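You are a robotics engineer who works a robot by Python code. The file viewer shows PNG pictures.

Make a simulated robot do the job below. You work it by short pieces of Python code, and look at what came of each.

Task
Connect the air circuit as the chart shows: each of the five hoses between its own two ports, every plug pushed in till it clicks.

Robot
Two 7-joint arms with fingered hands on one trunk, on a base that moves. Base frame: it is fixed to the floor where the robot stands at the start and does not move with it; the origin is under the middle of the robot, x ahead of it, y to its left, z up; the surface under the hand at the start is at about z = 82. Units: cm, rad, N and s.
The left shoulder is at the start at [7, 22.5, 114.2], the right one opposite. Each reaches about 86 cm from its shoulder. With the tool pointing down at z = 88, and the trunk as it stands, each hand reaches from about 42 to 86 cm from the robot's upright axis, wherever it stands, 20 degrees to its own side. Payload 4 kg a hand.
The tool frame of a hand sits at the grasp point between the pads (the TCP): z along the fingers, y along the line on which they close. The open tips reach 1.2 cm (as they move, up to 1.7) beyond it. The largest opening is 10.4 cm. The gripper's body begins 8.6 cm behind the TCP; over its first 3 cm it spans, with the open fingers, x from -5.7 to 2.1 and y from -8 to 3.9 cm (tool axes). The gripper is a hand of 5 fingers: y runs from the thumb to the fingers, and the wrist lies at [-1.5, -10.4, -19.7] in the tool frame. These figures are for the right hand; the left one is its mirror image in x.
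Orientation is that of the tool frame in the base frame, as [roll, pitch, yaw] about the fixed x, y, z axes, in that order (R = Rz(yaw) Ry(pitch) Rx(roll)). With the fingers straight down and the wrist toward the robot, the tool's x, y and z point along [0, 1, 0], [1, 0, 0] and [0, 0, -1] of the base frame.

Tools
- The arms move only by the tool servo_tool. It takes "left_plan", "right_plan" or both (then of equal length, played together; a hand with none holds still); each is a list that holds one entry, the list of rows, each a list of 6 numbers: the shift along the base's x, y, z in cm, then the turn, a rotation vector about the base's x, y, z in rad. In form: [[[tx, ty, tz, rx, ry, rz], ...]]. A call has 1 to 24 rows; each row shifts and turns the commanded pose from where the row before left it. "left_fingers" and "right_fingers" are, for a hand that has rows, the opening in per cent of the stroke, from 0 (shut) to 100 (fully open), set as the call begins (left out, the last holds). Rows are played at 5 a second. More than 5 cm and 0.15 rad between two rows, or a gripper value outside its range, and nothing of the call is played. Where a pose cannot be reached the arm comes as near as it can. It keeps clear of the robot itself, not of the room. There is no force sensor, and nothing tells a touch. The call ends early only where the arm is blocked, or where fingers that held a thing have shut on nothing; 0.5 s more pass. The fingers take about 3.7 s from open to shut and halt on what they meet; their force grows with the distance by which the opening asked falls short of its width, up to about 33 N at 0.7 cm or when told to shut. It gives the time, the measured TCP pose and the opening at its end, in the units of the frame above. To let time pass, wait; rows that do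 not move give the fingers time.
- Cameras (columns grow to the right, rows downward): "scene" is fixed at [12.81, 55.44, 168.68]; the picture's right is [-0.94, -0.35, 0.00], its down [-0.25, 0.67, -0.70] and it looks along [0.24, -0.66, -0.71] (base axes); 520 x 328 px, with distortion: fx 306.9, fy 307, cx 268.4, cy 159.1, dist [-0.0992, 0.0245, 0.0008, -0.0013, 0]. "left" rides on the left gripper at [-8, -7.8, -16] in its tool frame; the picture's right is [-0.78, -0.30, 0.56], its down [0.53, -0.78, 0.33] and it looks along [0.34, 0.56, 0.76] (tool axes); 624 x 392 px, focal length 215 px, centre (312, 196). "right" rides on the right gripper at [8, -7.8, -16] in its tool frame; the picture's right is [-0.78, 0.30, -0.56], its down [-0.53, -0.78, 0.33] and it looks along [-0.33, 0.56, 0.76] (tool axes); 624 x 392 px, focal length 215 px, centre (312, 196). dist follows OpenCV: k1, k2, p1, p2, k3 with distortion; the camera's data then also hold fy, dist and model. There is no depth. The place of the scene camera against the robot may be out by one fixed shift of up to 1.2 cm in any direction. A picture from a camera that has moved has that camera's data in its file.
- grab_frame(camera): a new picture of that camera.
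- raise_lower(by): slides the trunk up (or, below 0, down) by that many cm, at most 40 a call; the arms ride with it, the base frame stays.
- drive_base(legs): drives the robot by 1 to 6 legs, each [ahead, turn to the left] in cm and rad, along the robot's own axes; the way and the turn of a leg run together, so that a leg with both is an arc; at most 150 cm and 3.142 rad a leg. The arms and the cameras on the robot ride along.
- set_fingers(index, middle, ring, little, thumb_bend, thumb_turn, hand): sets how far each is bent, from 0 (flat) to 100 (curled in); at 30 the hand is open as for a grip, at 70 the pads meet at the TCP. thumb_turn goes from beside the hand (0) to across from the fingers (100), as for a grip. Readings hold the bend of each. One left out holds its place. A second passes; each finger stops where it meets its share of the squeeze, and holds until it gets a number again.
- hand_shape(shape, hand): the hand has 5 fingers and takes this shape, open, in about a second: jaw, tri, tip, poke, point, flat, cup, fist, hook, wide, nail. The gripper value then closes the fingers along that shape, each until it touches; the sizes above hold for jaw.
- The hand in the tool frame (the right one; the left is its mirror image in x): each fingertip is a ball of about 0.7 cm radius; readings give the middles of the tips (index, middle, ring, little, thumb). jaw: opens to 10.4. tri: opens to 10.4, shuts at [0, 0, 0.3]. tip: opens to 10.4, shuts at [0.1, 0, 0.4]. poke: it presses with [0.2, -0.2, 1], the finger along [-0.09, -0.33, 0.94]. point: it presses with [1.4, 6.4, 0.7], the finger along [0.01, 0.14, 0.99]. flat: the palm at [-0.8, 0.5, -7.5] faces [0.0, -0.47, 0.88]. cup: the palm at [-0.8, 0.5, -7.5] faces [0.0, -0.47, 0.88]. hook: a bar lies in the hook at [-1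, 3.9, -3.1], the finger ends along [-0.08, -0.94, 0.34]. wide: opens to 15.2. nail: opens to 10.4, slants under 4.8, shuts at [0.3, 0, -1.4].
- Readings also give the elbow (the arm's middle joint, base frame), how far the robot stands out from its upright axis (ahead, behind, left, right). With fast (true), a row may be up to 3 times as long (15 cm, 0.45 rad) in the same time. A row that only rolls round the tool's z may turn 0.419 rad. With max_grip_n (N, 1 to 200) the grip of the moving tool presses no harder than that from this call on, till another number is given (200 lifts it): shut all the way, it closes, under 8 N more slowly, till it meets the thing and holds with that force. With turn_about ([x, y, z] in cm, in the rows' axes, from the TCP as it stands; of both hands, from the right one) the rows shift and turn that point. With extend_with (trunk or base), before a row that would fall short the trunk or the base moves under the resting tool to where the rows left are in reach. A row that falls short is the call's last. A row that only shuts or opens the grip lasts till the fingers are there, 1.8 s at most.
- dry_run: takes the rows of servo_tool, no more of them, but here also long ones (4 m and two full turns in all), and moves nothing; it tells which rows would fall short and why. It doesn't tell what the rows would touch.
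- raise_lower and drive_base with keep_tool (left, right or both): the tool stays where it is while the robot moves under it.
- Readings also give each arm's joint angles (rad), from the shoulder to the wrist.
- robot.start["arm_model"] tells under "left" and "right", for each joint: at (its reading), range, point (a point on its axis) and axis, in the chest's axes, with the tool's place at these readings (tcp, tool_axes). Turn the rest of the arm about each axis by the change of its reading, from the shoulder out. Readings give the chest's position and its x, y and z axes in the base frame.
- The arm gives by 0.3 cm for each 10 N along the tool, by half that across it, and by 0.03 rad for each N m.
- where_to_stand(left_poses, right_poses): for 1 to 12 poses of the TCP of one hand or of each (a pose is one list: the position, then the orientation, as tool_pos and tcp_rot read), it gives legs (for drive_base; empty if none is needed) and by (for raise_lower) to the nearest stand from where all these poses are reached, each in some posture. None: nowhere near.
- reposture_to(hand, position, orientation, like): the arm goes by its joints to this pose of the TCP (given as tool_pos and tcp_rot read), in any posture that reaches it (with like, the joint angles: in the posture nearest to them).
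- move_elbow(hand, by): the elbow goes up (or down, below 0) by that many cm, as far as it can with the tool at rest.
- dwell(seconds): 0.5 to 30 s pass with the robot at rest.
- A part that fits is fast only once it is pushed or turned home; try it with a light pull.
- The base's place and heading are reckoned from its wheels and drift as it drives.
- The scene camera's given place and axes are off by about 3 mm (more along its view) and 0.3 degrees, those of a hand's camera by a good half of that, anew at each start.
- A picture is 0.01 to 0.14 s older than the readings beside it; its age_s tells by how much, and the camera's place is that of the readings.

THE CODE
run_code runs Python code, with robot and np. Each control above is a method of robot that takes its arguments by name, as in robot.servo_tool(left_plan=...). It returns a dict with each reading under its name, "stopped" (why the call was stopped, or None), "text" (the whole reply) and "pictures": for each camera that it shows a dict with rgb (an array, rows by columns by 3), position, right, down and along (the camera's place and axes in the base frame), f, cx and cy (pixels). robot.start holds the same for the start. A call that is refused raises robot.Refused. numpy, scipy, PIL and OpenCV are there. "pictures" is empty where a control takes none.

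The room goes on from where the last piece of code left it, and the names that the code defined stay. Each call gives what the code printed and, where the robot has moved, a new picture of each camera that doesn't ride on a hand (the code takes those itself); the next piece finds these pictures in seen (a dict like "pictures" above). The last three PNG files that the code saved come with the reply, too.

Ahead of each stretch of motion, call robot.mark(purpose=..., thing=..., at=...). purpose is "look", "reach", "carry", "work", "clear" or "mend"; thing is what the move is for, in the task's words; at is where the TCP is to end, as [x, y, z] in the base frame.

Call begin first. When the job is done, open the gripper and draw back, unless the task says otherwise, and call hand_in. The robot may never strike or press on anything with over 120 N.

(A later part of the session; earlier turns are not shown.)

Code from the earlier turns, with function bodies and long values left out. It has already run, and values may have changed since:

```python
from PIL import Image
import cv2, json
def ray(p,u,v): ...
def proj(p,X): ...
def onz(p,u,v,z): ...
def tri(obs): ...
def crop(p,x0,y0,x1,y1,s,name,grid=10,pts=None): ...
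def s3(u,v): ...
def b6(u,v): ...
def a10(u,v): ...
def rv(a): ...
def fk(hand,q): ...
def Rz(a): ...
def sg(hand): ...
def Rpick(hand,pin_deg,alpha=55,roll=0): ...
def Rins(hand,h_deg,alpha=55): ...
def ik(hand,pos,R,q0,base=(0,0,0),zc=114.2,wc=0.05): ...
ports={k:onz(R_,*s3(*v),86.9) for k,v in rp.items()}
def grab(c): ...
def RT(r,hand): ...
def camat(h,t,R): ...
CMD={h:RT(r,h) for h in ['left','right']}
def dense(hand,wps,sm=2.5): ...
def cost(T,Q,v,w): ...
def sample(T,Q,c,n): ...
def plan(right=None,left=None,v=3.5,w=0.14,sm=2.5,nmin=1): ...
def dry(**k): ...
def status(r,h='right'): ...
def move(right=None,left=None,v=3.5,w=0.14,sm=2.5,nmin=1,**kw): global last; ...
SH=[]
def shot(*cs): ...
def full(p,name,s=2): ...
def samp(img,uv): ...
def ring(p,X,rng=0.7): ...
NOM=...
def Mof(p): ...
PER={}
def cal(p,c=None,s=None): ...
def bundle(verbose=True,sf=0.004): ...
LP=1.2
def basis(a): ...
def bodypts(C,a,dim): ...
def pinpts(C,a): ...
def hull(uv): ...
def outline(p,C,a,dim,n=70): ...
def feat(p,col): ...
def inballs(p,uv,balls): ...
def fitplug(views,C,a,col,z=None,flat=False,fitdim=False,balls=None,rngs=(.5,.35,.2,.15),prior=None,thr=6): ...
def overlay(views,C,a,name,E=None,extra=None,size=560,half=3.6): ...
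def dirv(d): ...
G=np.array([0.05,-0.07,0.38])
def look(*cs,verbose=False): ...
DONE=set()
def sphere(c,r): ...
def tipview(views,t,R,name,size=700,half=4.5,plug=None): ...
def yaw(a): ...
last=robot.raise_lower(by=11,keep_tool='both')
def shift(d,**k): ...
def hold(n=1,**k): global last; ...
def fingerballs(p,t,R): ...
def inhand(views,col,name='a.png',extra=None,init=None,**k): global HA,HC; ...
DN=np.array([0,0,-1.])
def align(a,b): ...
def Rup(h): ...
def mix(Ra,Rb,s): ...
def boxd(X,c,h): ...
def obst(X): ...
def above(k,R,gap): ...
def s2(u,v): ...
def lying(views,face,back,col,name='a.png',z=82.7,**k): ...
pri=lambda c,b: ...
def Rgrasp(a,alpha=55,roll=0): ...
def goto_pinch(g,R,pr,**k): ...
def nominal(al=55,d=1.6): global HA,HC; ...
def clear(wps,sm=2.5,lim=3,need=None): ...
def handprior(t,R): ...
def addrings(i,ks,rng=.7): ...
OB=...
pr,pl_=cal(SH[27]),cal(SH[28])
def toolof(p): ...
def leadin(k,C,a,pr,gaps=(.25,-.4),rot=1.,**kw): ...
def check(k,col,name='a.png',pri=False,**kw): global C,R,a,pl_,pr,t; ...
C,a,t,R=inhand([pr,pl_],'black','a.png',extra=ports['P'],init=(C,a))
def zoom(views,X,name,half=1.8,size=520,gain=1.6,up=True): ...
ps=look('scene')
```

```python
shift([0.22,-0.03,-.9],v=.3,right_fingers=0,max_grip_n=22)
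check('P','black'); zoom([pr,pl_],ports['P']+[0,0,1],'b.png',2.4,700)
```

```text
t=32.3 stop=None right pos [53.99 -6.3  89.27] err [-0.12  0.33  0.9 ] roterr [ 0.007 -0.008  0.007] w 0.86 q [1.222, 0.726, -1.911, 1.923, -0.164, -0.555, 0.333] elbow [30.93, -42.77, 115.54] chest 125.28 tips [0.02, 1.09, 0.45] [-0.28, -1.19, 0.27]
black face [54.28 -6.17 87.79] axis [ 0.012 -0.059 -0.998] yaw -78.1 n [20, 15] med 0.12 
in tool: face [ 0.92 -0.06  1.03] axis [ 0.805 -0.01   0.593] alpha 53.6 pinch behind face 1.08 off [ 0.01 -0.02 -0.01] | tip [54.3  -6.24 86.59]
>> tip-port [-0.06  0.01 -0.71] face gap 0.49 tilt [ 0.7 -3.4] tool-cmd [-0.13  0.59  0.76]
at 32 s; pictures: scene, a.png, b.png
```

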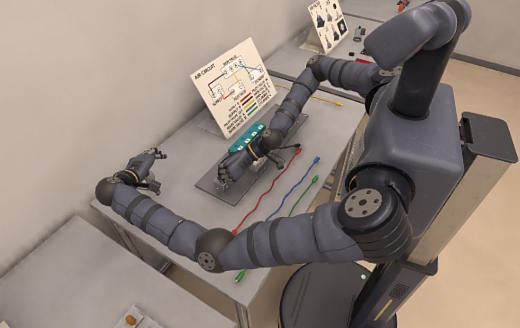

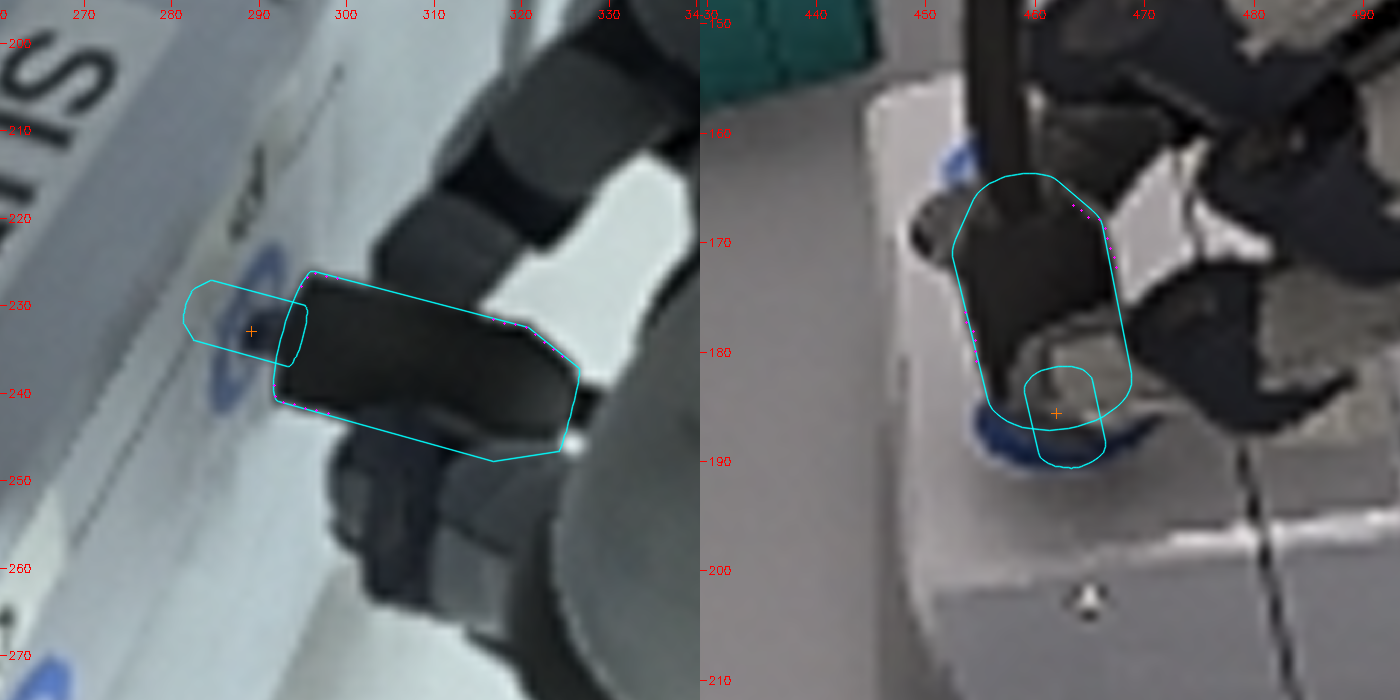

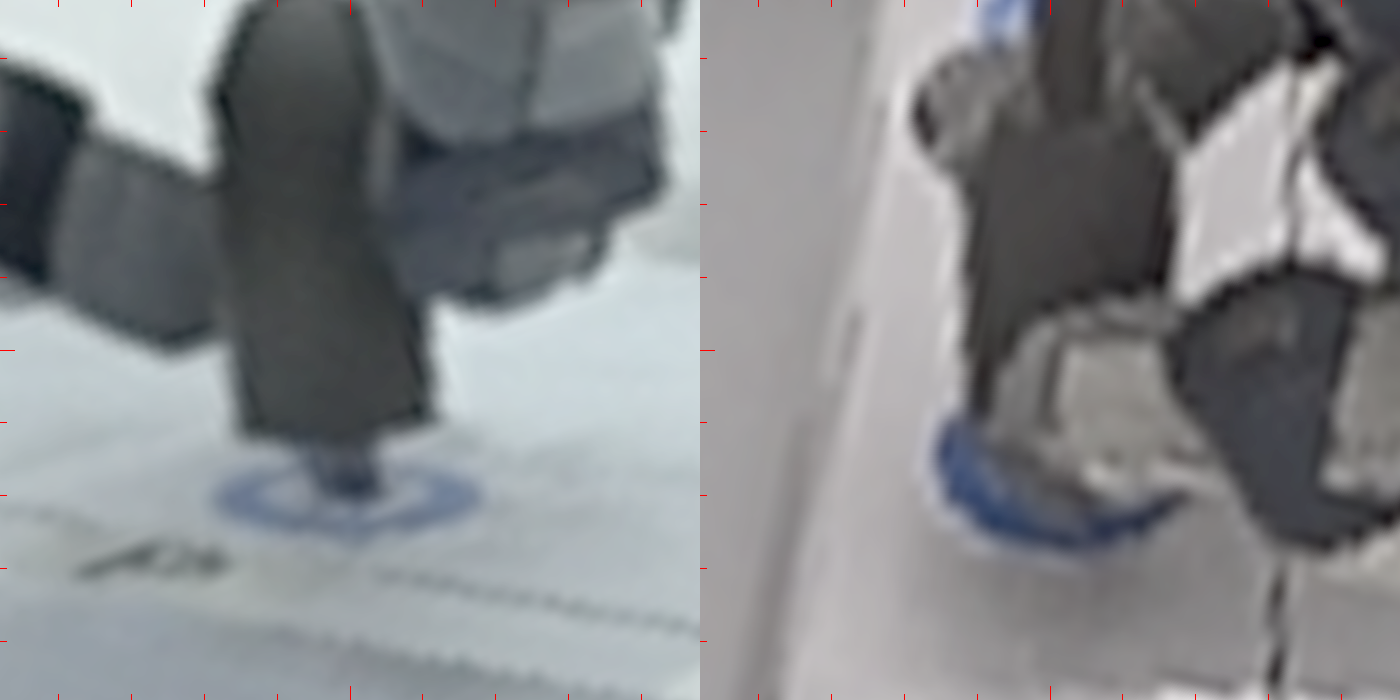

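```python
shift([0.08,-0.38,-.35],v=.3,right_fingers=0,max_grip_n=30)
check('P','black'); zoom([pr,pl_],ports['P']+[0,0,1],'b.png',2.4,700)
```

```text
t=33.2 stop=None right pos [53.93 -6.33 88.72] err [-0.26  0.68  0.7 ] roterr [ 0.007 -0.007  0.01 ] w 0.81 q [1.21, 0.733, -1.906, 1.918, -0.176, -0.541, 0.337] elbow [30.74, -43.04, 115.64] chest 125.39 tips [0.12, 1.12, 0.36] [-0.14, -1.09, 0.18]
black face [54.62 -6.29 87.26] axis [ 0.137  0.02  -0.99 ] yaw 8.3 n [19, 19] med 0.17 
in tool: face [0.86 0.22 1.31] axis [0.721 0.069 0.69 ] alpha 46.3 pinch behind face 1.25 off [ 0.09 -0.21 -0.07] | tip [54.78 -6.26 86.08]
>> tip-port [ 0.42 -0.01 -1.23] face gap -0.04 tilt [7.9 1.2] tool-cmd [-0.13  0.57  0.72]
at 33 s; pictures: scene, a.png, b.png
```

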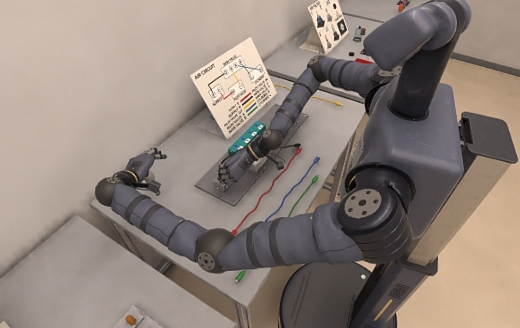

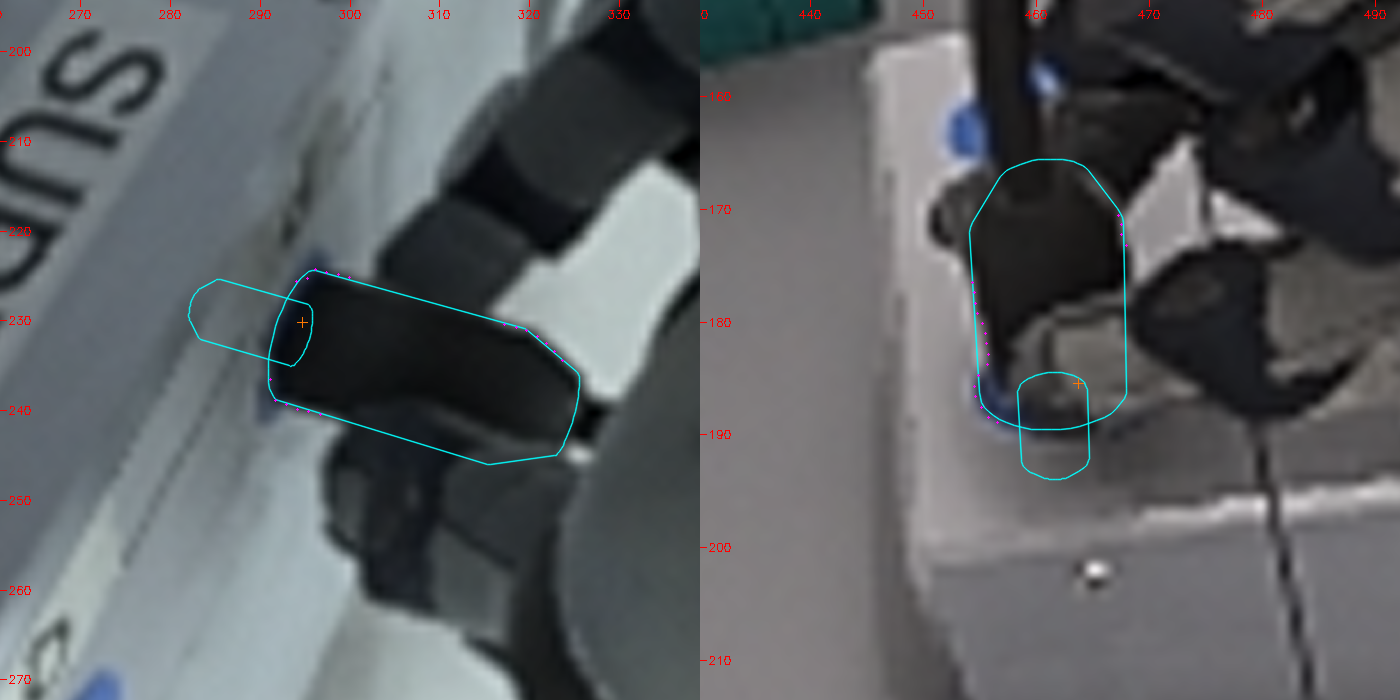

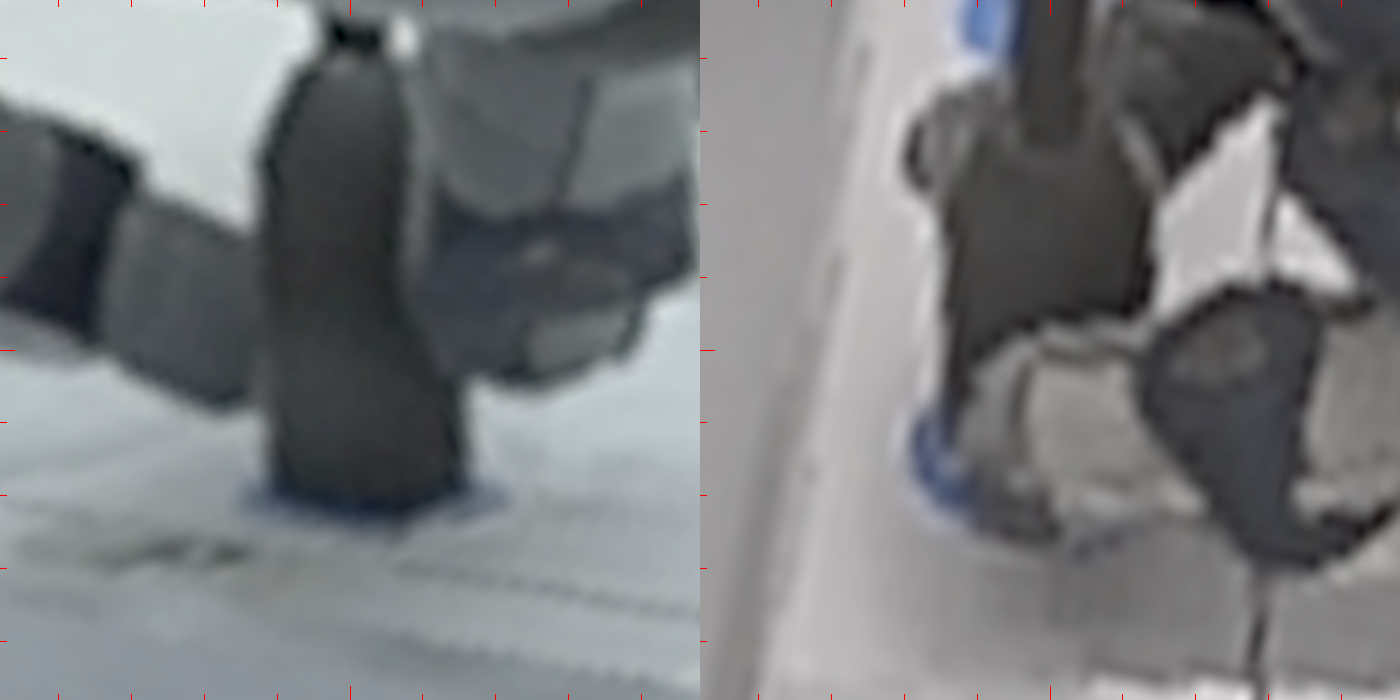

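```python
t0,R0_=CMD['right']
move(right=[(t0+[-.35,.33,.63],R0_),(t0+[-.35,.33,1.05],R0_)],v=.4,sm=0,right_fingers=0,max_grip_n=5)
check('P','black',init=(ports['P']+[0,0,.05],DN)); zoom([pr,pl_],ports['P']+[0,0,1],'b.png',2.4,700)
ps=look('scene'); crop(ps,190,80,330,210,8,'c.png')
```

```text
t=35.1 stop=None right pos [53.87 -6.45 89.03] err [ 0.03  0.23 -0.04] roterr [0.003 0.006 0.003] w 0.96 q [1.229, 0.731, -1.916, 1.934, -0.143, -0.562, 0.323] elbow [31.11, -42.98, 115.73] chest 125.32 tips [0.12, 1.12, 0.36] [-0.03, -1.27, 0.27]
black face [54.56 -6.14 87.2 ] axis [ 0.137  0.064 -0.988] yaw 25.1 n [22, 21] med 0.18 
in tool: face [1.01 0.24 1.58] axis [0.711 0.119 0.694] alpha 45.7 pinch behind face 1.55 off [ 0.14 -0.13 -0.12] | tip [54.72 -6.07 86.01]
>> tip-port [ 0.36  0.19 -1.29] face gap -0.1 tilt [7.9 3.7] tool-cmd [ 0.05  0.39 -0.11]
at 35 s; pictures: scene, a.png, b.png, c.png
```

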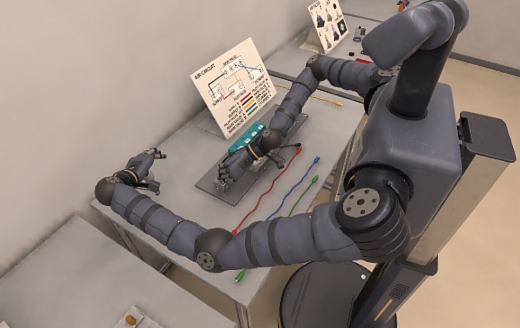

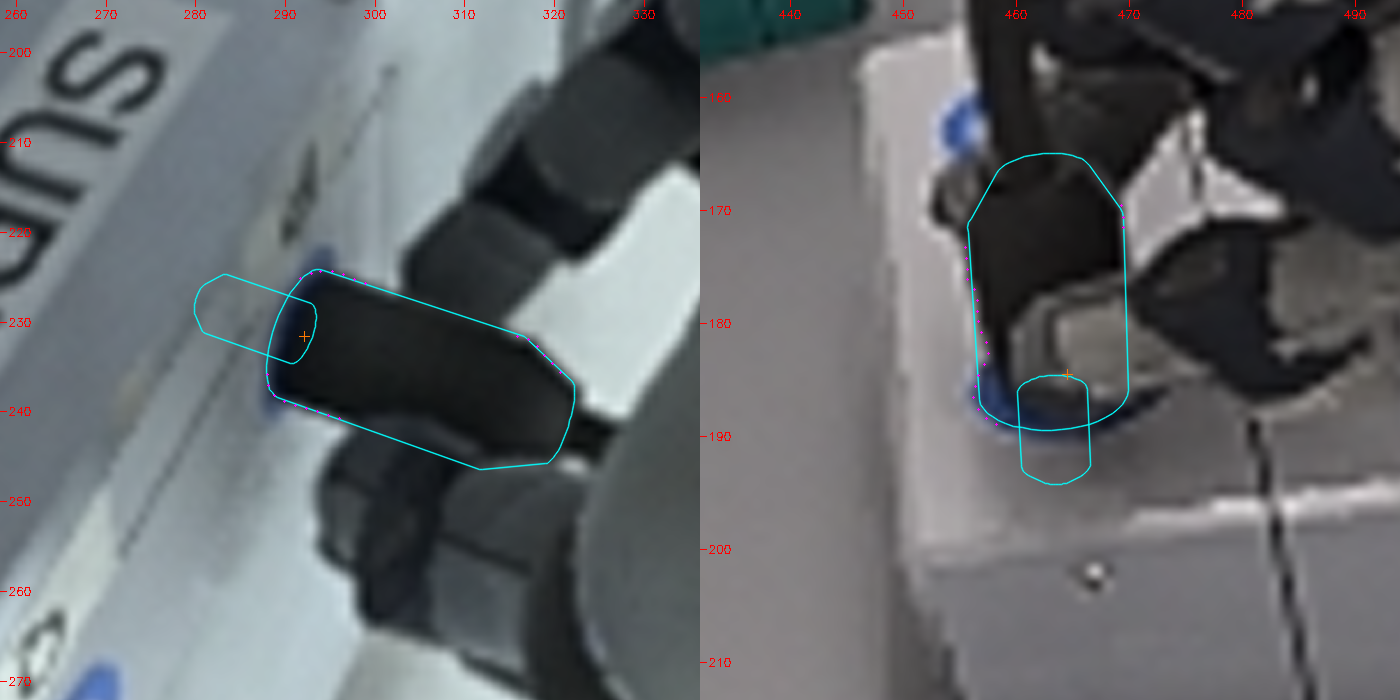

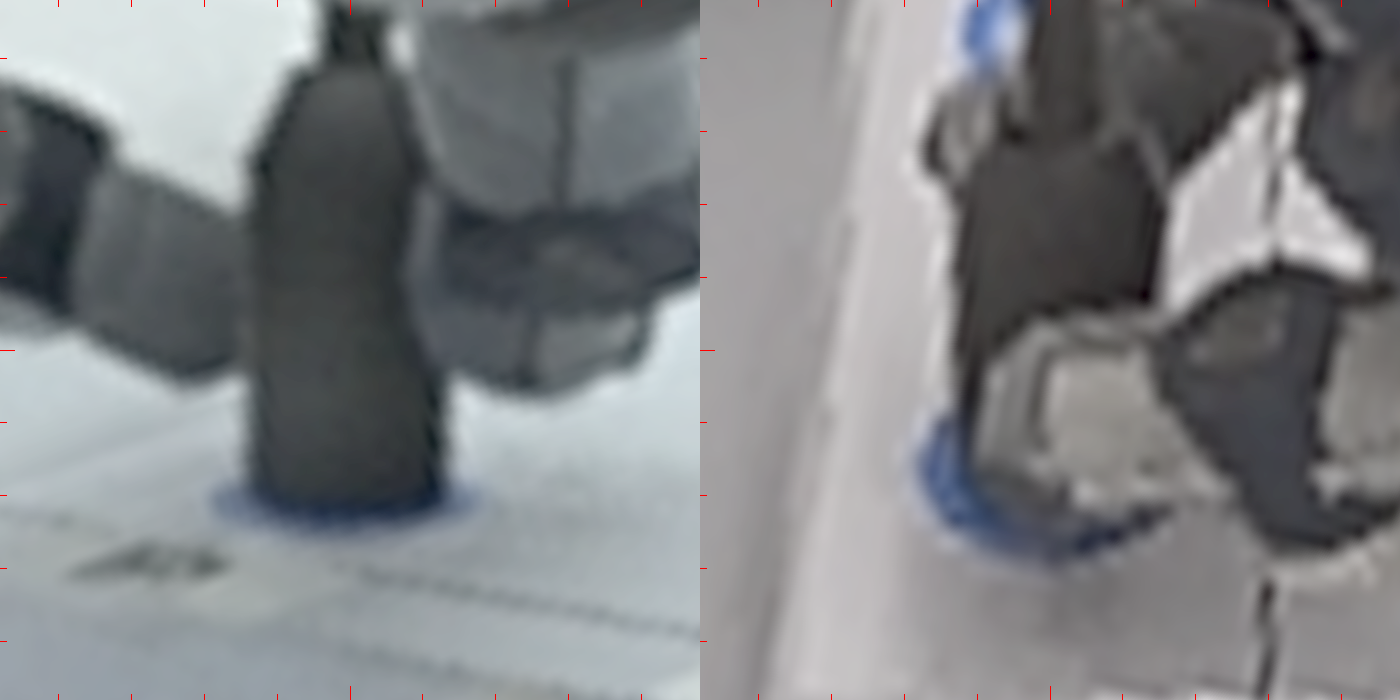

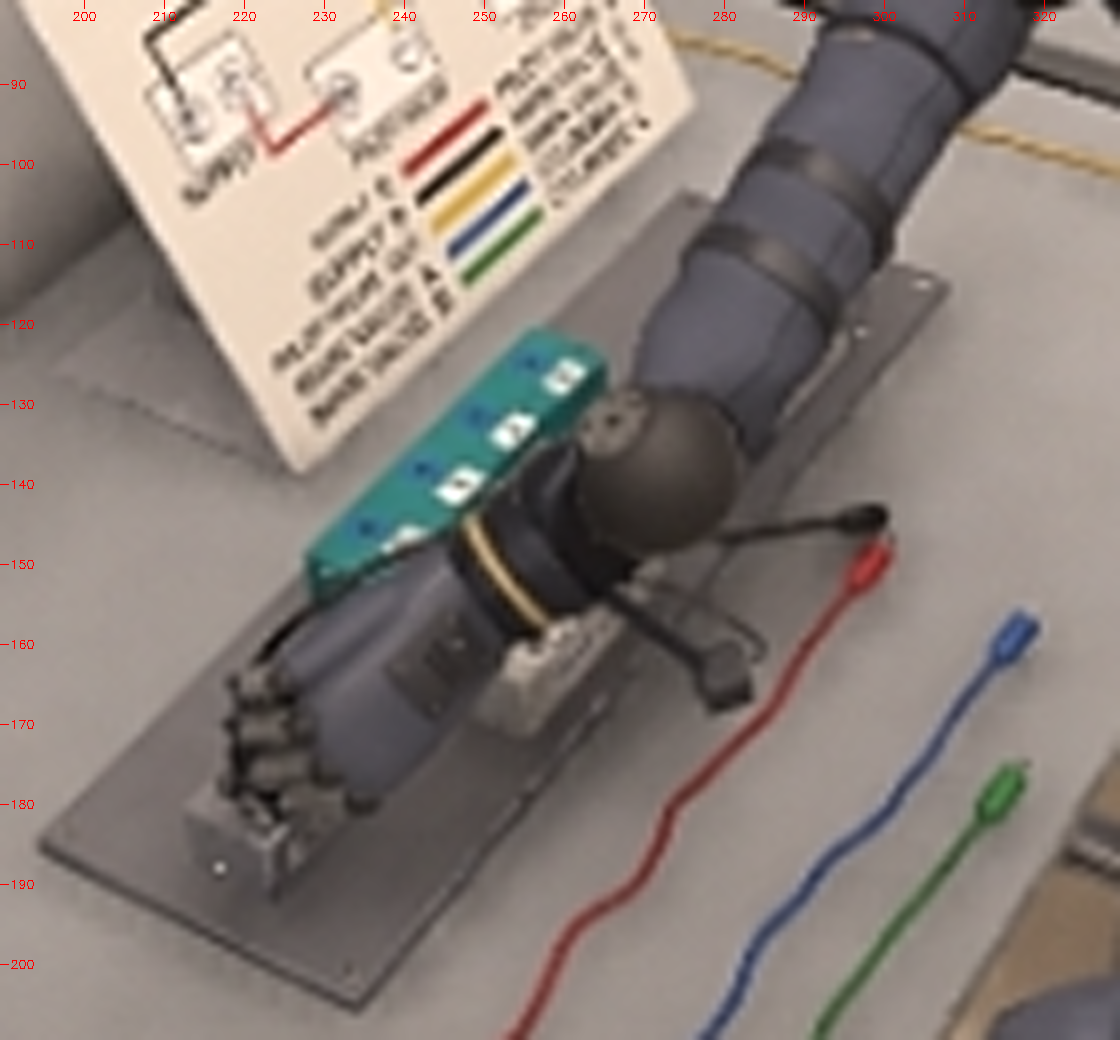

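```python
t0,Rc=CMD['right']
robot.mark(purpose='clear',thing='black plug in supply P',at=[40,-14,97])
hold(1,right_fingers=30,max_grip_n=8)
Rn=Rpick('right',-140,45)
W=[(t0+[-4,0,1.8],Rc),([42,-11,95],mix(Rc,Rn,.12)),([33,-26,99],mix(Rc,Rn,.62))]
clear(W,need=.3,sm=1.5); dry(right=W,sm=1.5)
move(right=W,sm=1.5)
pr,pl_,ps=look('right','left','scene'); full(pr,'a.png'); crop(pl_,380,20,624,240,5,'b.png',grid=20); crop(ps,190,80,330,210,8,'c.png')
```

```text
t=36.8 stop=None right pos [54.01 -6.43 89.14] err [0.17 0.25 0.07] roterr [0.002 0.001 0.001] w 3.11 q [1.23, 0.733, -1.916, 1.939, -0.145, -0.564, 0.323] elbow [31.11, -43.34, 116.14] chest 125.29 tips [0.01, 2.27, 0.41] [-0.05, -2.37, 0.35]
clearance {'supply': (0.9, 'tips', 0.0), 'plugP': (-0.4, 'tips', 0.0)}
rows 12 every row is in reach
right fingertips at the last pose, as now bent (base frame): [[32.1, -23.9, 98.4], [34.3, -24.9, 103.7], [35.9, -24.3, 104.3], [37.0, -23.8, 104.8], [34.1, -28.1, 99.3]]
t=39.9 stop=None right pos [ 32.98 -25.81  99.3 ] err [-0.02  0.19  0.3 ] roterr [ 0.006  0.    -0.002] w 3.12 q [1.906, 1.201, -2.143, 2.143, 2.047, -1.218, -1.22] elbow [20.17, -52.74, 128.96] chest 125.32 tips [0.01, 2.27, 0.41] [-0.05, -2.37, 0.35]
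right 41 rings ['S', 'IN', 'OUT'] raw [ 0.58 -0.05] rms 0.14
left 42 rings ['Q', 'S', 'IN'] raw [-0.06  0.69] rms 0.08
at 40 s; pictures: scene, a.png, b.png, c.png
```

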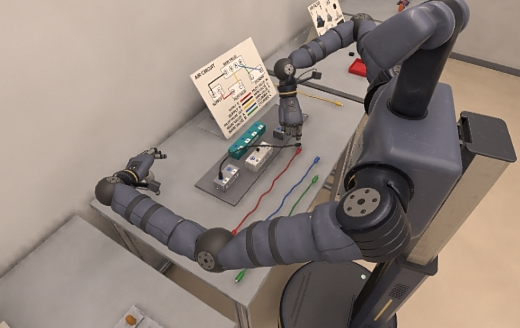

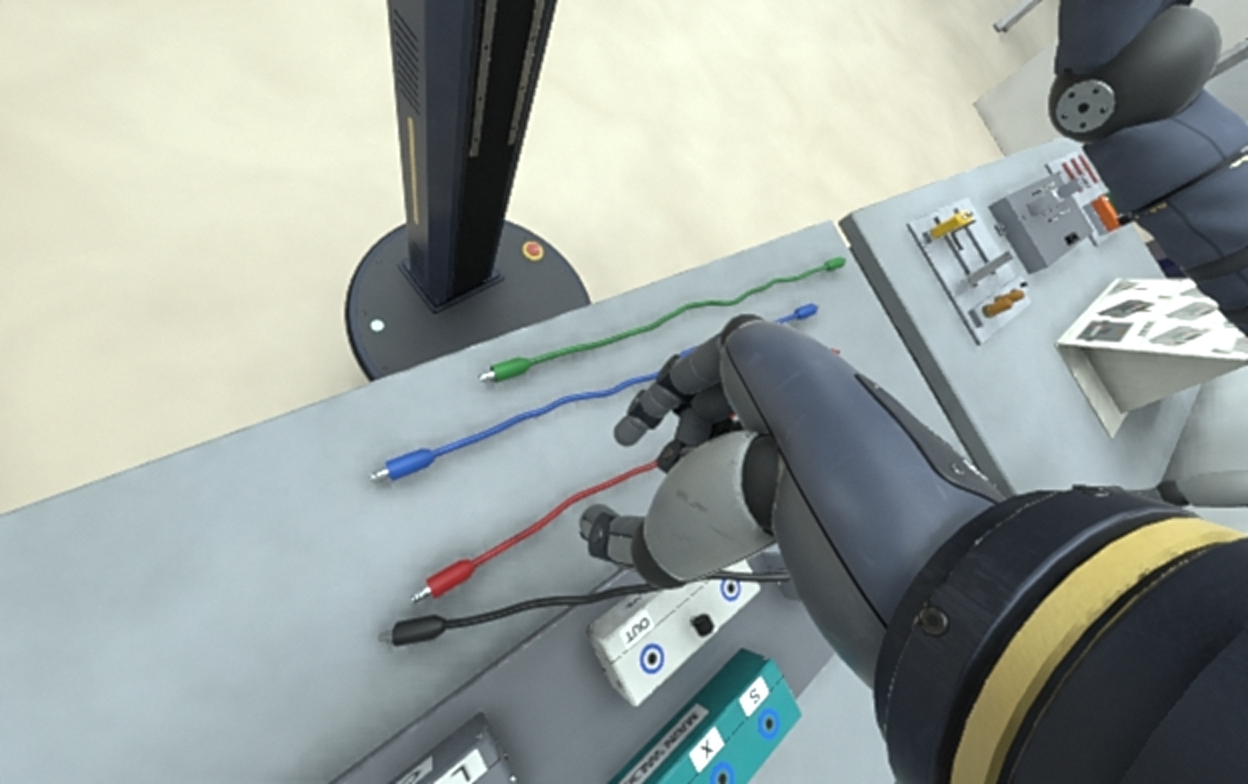

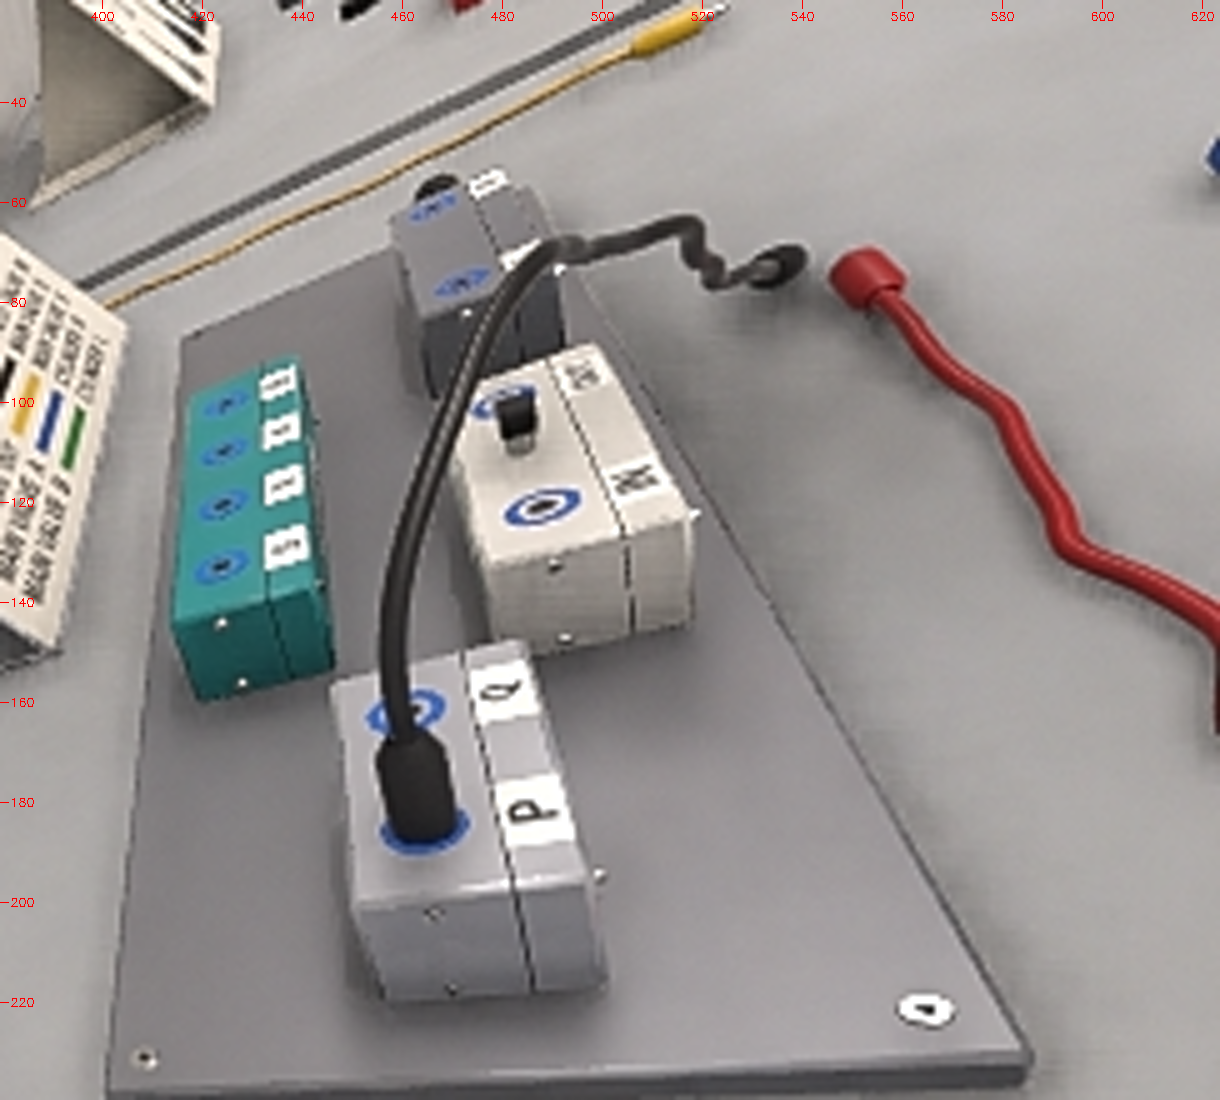

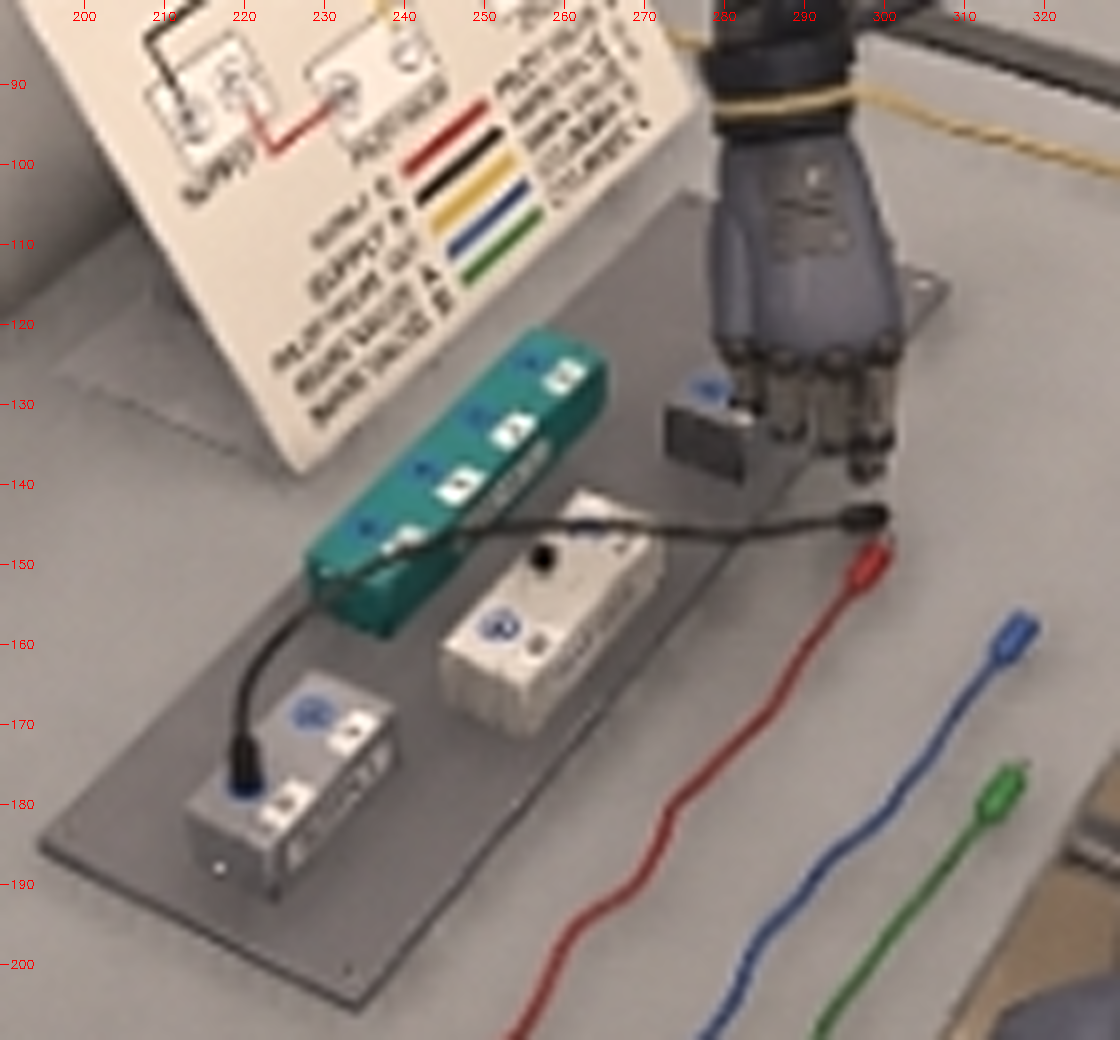

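```python
OB+=SH[41]['ob']+SH[42]['ob']; bundle()
pr,pl_=cal(SH[41]),cal(SH[42]); p2,p3=cal(SH[2]),cal(SH[3])
PL={}
PL['redR']=fitplug([pr,p2,p3],[33.2,-35.25,82.8],dirv(-100),'red')[:2]
PL['blueR']=fitplug([pr,p2],onz(pr,*s2(389,471),82.8),dirv(-100),'blue')[:2]
ZP=(PL['redR'][0][2]+PL['blueR'][0][2])/2; print(ZP)
PL['greenR']=lying([pr],s2(493,374),s2(530,362),'green','b.png',z=ZP)
PL['redL']=lying([p3],s3(255,621),s3(300,638),'red','b.png',z=ZP)
PL['blueL']=lying([p3,pr],s3(128,713),s3(174,735),'blue','b.png',z=ZP)
PL['greenL']=lying([pr],s2(842,262),s2(825,266),'green','b.png',z=ZP)
A=onz(pr,*s2(395,634),ZP+.1);B,e=tri([(pr,*s2(444,625)),(pl_,533,73)]); print(A,B,e)
C2,a2,E=fitplug([pr,pl_],A,A-B,'black'); overlay([pr,pl_],C2,a2,'a.png',E)
```

```text
{'P': [54.35, -6.27, 87.32], 'Q': [53.48, -11.2, 87.32], 'S': [56.42, -23.41, 87.32], 'X': [55.55, -28.35, 87.32], 'A': [54.68, -33.28, 87.32], 'B': [53.82, -38.22, 87.32], 'IN': [47.68, -19.33, 87.32], 'OUT': [46.3, -27.23, 87.32], 'L': [44.12, -39.59, 87.32], 'R': [42.2, -50.45, 87.32]}
{'left': [0.06, -0.05, 0.05, -2.28, -0.79, -2.01, 1.34], 'right': [-0.06, -0.11, -0.17, -1.61, -1.66, 1.61, -4.0], 'scene': [-0.0, -0.0, -0.0, 0.0, 0.0, 0.0, 0.0]}
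23 right rms 0.03 [ 0.    0.01 -0.03  0.22 -0.05 -0.03]
27 right rms 0.03 [-0.01  0.04  0.03  0.08 -0.11  0.23]
28 left rms 0.04 [-0.01  0.    0.02 -0.37  0.02 -0.57]
41 right rms 0.09 [-0.01  0.02  0.04  0.36 -0.3   0.06]
42 left rms 0.06 [ 0.01  0.03 -0.04  0.51 -0.19  0.24]
red face [ 33.29 -35.28  82.95] axis [-0.193 -0.981 -0.   ] yaw -101.1 n [54, 50, 53] med 0.11 
blue face [ 25.09 -33.01  83.26] axis [-0.237 -0.971  0.032] yaw -103.7 n [54, 48] med 0.03 
83.10459224522447
green face [ 23.11 -22.86  83.1 ] axis [-0.241 -0.971  0.   ] yaw -103.9 n [52] med 0.01 
red face [42.44 11.63 83.1 ] axis [ 0.197  0.98  -0.002] yaw 78.6 n [49] med 0.1 
blue face [36.66 13.39 83.1 ] axis [ 0.244  0.97  -0.002] yaw 75.9 n [47, 50] med 0.1 
green face [34.46 23.29 83.1 ] axis [ 0.234  0.972 -0.001] yaw 76.5 n [49] med 0.1 
[ 34.124 -38.301  83.205] [ 35.622 -35.818  84.107] [array([-0. , -0.1]), array([-0.1,  0. ])]
black face [ 34.23 -38.25  82.82] axis [-0.466 -0.798 -0.382] yaw -120.3 n [52, 64] med 0.1
at 40 s; pictures: b.png, a.png
```

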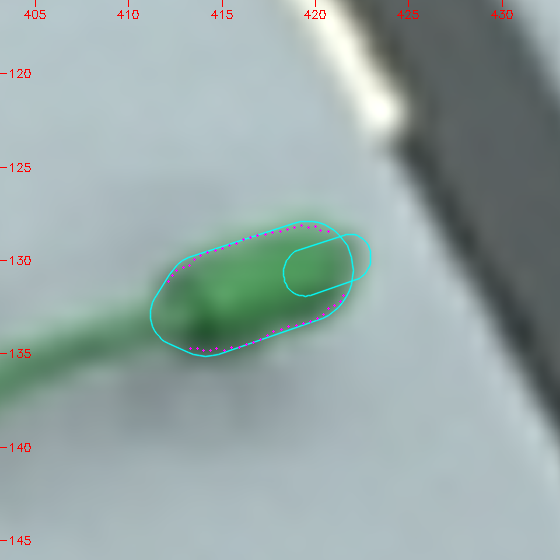

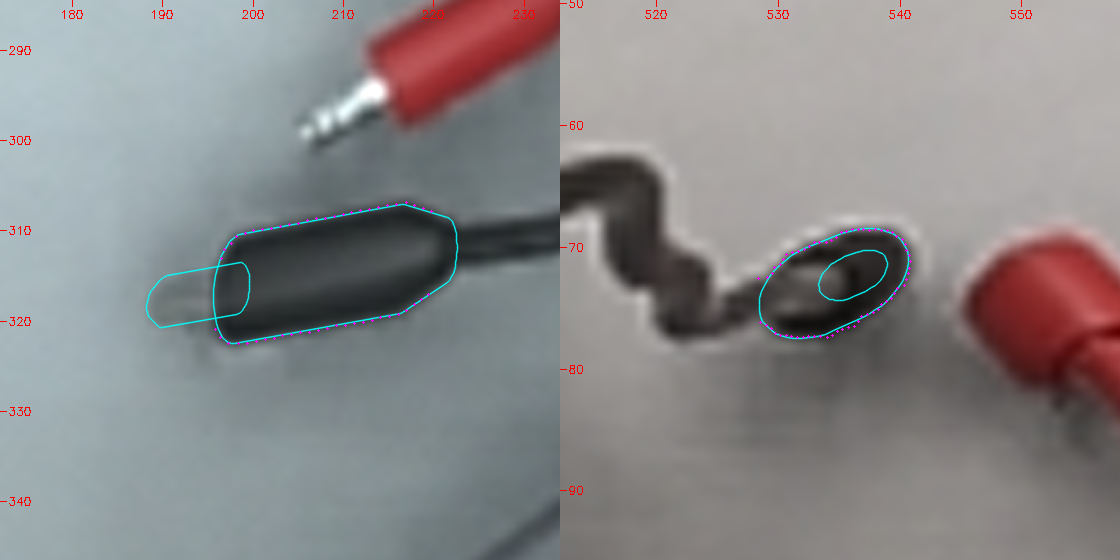

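```python
ZP=82.85
Rp=Rgrasp(a2,54,11); print(Rp[:,1]); g=C2-1.75*a2-0.2*Rp[:,1]; tg=g-Rp@G
OFF=toolof(pr)[0]-CMD['right'][0]; print(OFF)
W=[(tg+[0,1,7],mix(CMD['right'][1],Rp,.9)),(tg+[0,0,1.8]-OFF,Rp)]
clear(W,need=.5,lim=6); o=dry(right=W); print(ik('right',tg,Rp,np.array(last['right_joint angles']),zc=125.3))
assert o['text'].startswith('every')
robot.mark(purpose='reach',thing='second plug of the black hose',at=tg.tolist())
move(right=W,right_fingers=25)
V0=[pr,pl_]
pr,pl_=look('right','left'); t,R=toolof(pr)
V=[pr]+V0
C2,a2,E=fitplug(V,C2,a2,'black',balls=[fingerballs(pr,t,R),[],[]]); overlay(V,C2,a2,'a.png',E)
print('pinch',t+R@G,'goal',C2-1.75*a2-0.2*Rp[:,1]); tipview([pr,pl_],t,R,'b.png',plug=(C2,a2))
```

```text
[-0.884  0.432  0.176]
[-0.006  0.384  0.253]
clearance {'table': (2.0, 'tips', 0.95), 'pilot': (5.4, 'palm', 0.95), 'cyl': (1.2, 'thumb', 0.95)}
rows 8 every row is in reach
right fingertips at the last pose, as now bent (base frame): [[33.2, -36.1, 85.5], [37.3, -35.8, 89.7], [38.4, -34.4, 90.1], [39.1, -33.4, 90.5], [37.4, -38.2, 84.8]]
(array([ 1.158,  0.951, -1.741,  1.379,  1.924, -1.727, -2.241]), np.float64(0.0018553444601662888), array([[  6.98 , -15.47 , 125.31 ],
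       [  6.981, -22.47 , 125.311],
       [ 12.245, -30.538, 123.015],
       [ 25.864, -48.208, 116.699],
       [ 34.159, -45.992, 111.343],
       [ 50.108, -37.425, 100.539],
       [ 46.065, -36.564,  96.914]]))
t=41.8 stop=None right pos [ 35.21 -36.99  85.43] err [-0.07  0.21  0.07] roterr [0.004 0.005 0.002] w 2.45 q [1.447, 0.918, -2.149, 1.417, 2.121, -1.6, -2.3] elbow [28.0, -47.84, 121.71] chest 125.32 tips [-0.04, 2.05, 0.42] [0.0, -2.12, 0.22]
left 45 rings ['Q', 'S', 'IN'] raw [0.03 0.6 ] rms 0.1
black face [ 34.25 -38.26  82.76] axis [-0.454 -0.796 -0.4  ] yaw -119.7 n [21, 52, 64] med 0.19 
pinch [ 35.207 -36.972  85.082] goal [ 35.225 -36.953  83.424]
at 42 s; pictures: scene, a.png, b.png
```

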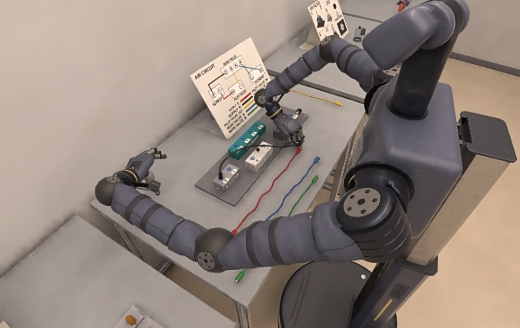

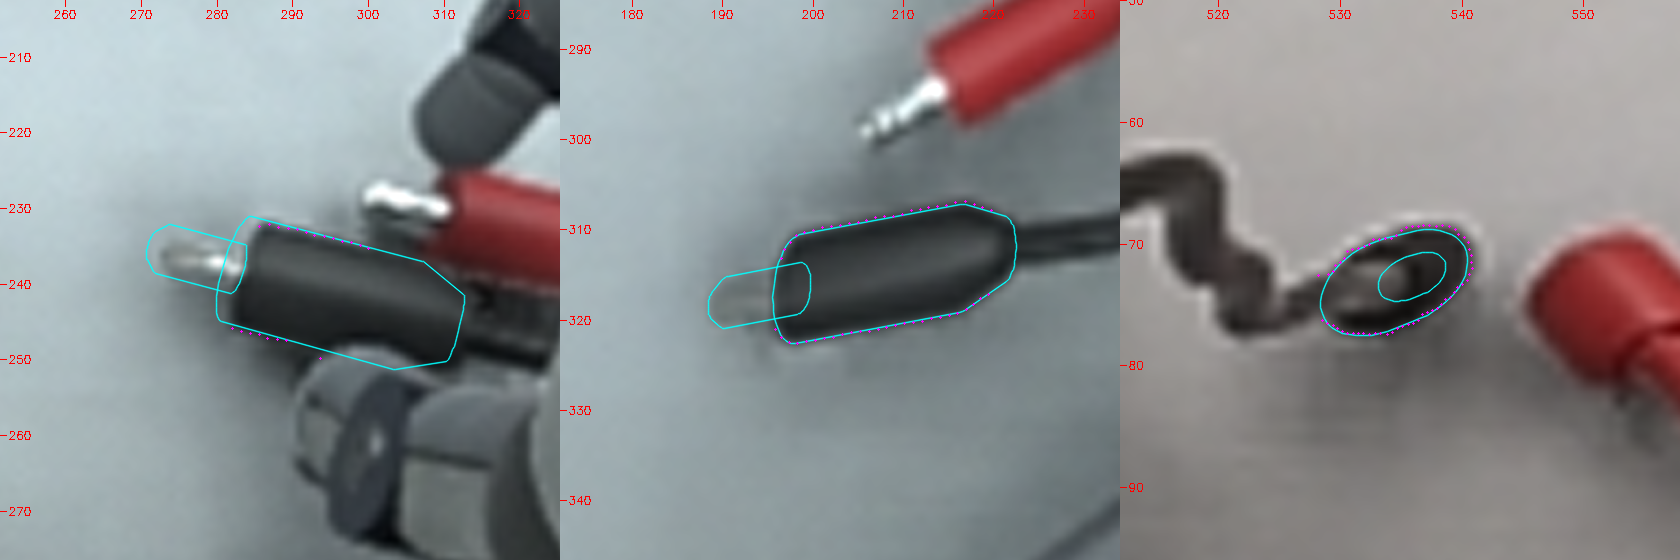

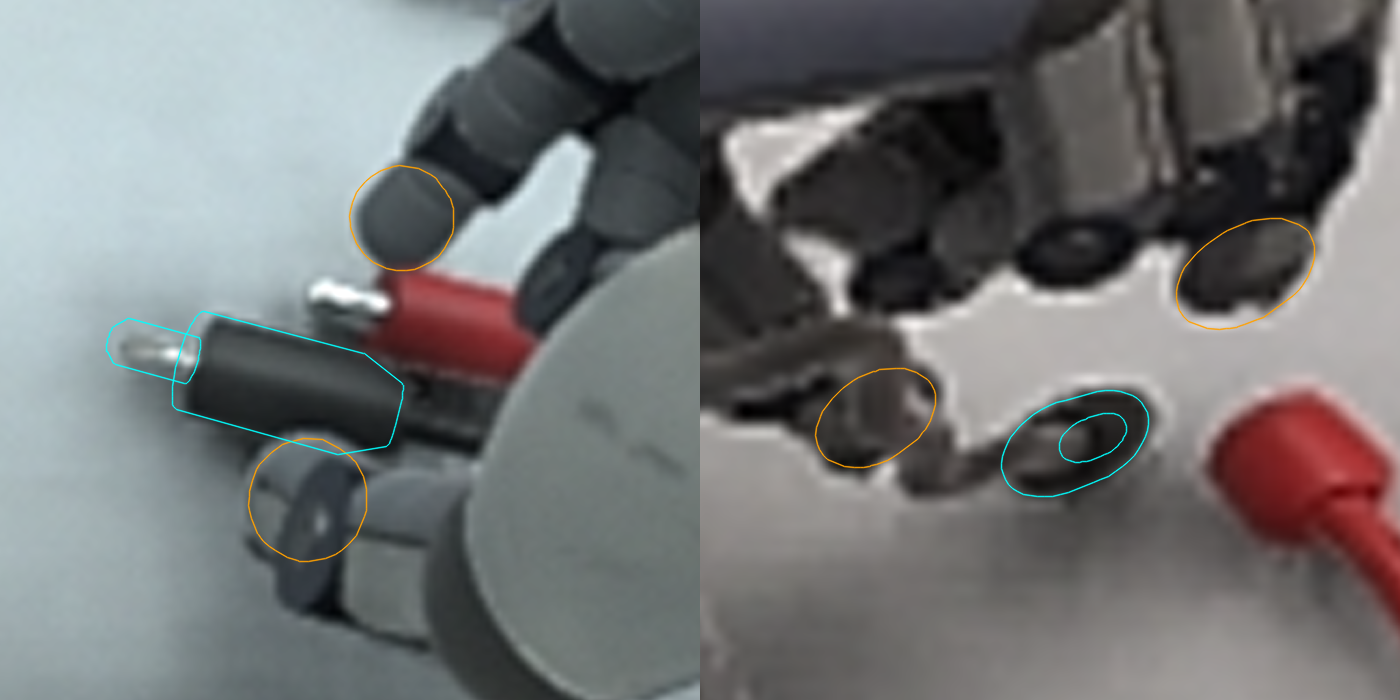

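```python
print(onz(p2,*s3(572,712),87.3),onz(p2,*s3(775,852),87.3))
Rp=Rgrasp(a2,54,8); g=C2-1.85*a2-0.2*Rp[:,1]
clear([(g-Rp@G,Rp)])
goto_pinch(g,Rp,pr,v=.9,right_fingers=21)
hold(1,right_fingers=0,max_grip_n=8)
pr,pl_=look('right','left'); t,R=toolof(pr); print(t+R@G,g)
nominal(54,1.7)
inhand([pr,pl_],'black','a.png',prior=handprior(t,R)); tipview([pr,pl_],t,R,'b.png')
```

```text
[ 41.153 -37.377  87.3  ] [ 39.032 -51.45   87.3  ]
clearance {'table': (0.6, 'tips', 0.67), 'cyl': (0.8, 'thumb', 0.67)}
t=42.7 stop=None right pos [ 35.29 -36.79  83.83] err [-0.03  0.31  0.07] roterr [-0.001  0.003  0.003] w 2.01 q [1.426, 0.932, -2.142, 1.44, 2.08, -1.524, -2.283] elbow [27.81, -47.87, 121.48] chest 125.32 tips [0.1, 1.68, 0.4] [0.01, -1.48, 0.22]
t=44.1 stop=None right pos [ 35.28 -36.8   83.84] err [-0.04  0.3   0.08] roterr [-0.001  0.003  0.003] w 0.94 q [1.428, 0.932, -2.142, 1.44, 2.08, -1.524, -2.285] elbow [27.81, -47.87, 121.48] chest 125.32 tips [0.13, 1.26, 0.37] [0.06, -1.12, 0.35]
right 46 rings ['L', 'R'] raw [0.24 0.25] rms 0.14
left 47 rings ['Q', 'S', 'IN'] raw [0.04 0.51] rms 0.08
[ 35.255 -37.089  83.535] [ 35.271 -36.875  83.474]
black face [ 34.43 -38.47  82.84] axis [-0.439 -0.817 -0.375] yaw -118.3 n [17, 28] med 0.08 
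in tool: face [ 1.46 -0.04  1.41] axis [ 0.825 -0.018  0.565] alpha 55.6 pinch behind face 1.75 off [ 0.03 -0.07 -0.04] | tip [ 33.91 -39.45  82.39]
at 44 s; pictures: scene, a.png, b.png
```

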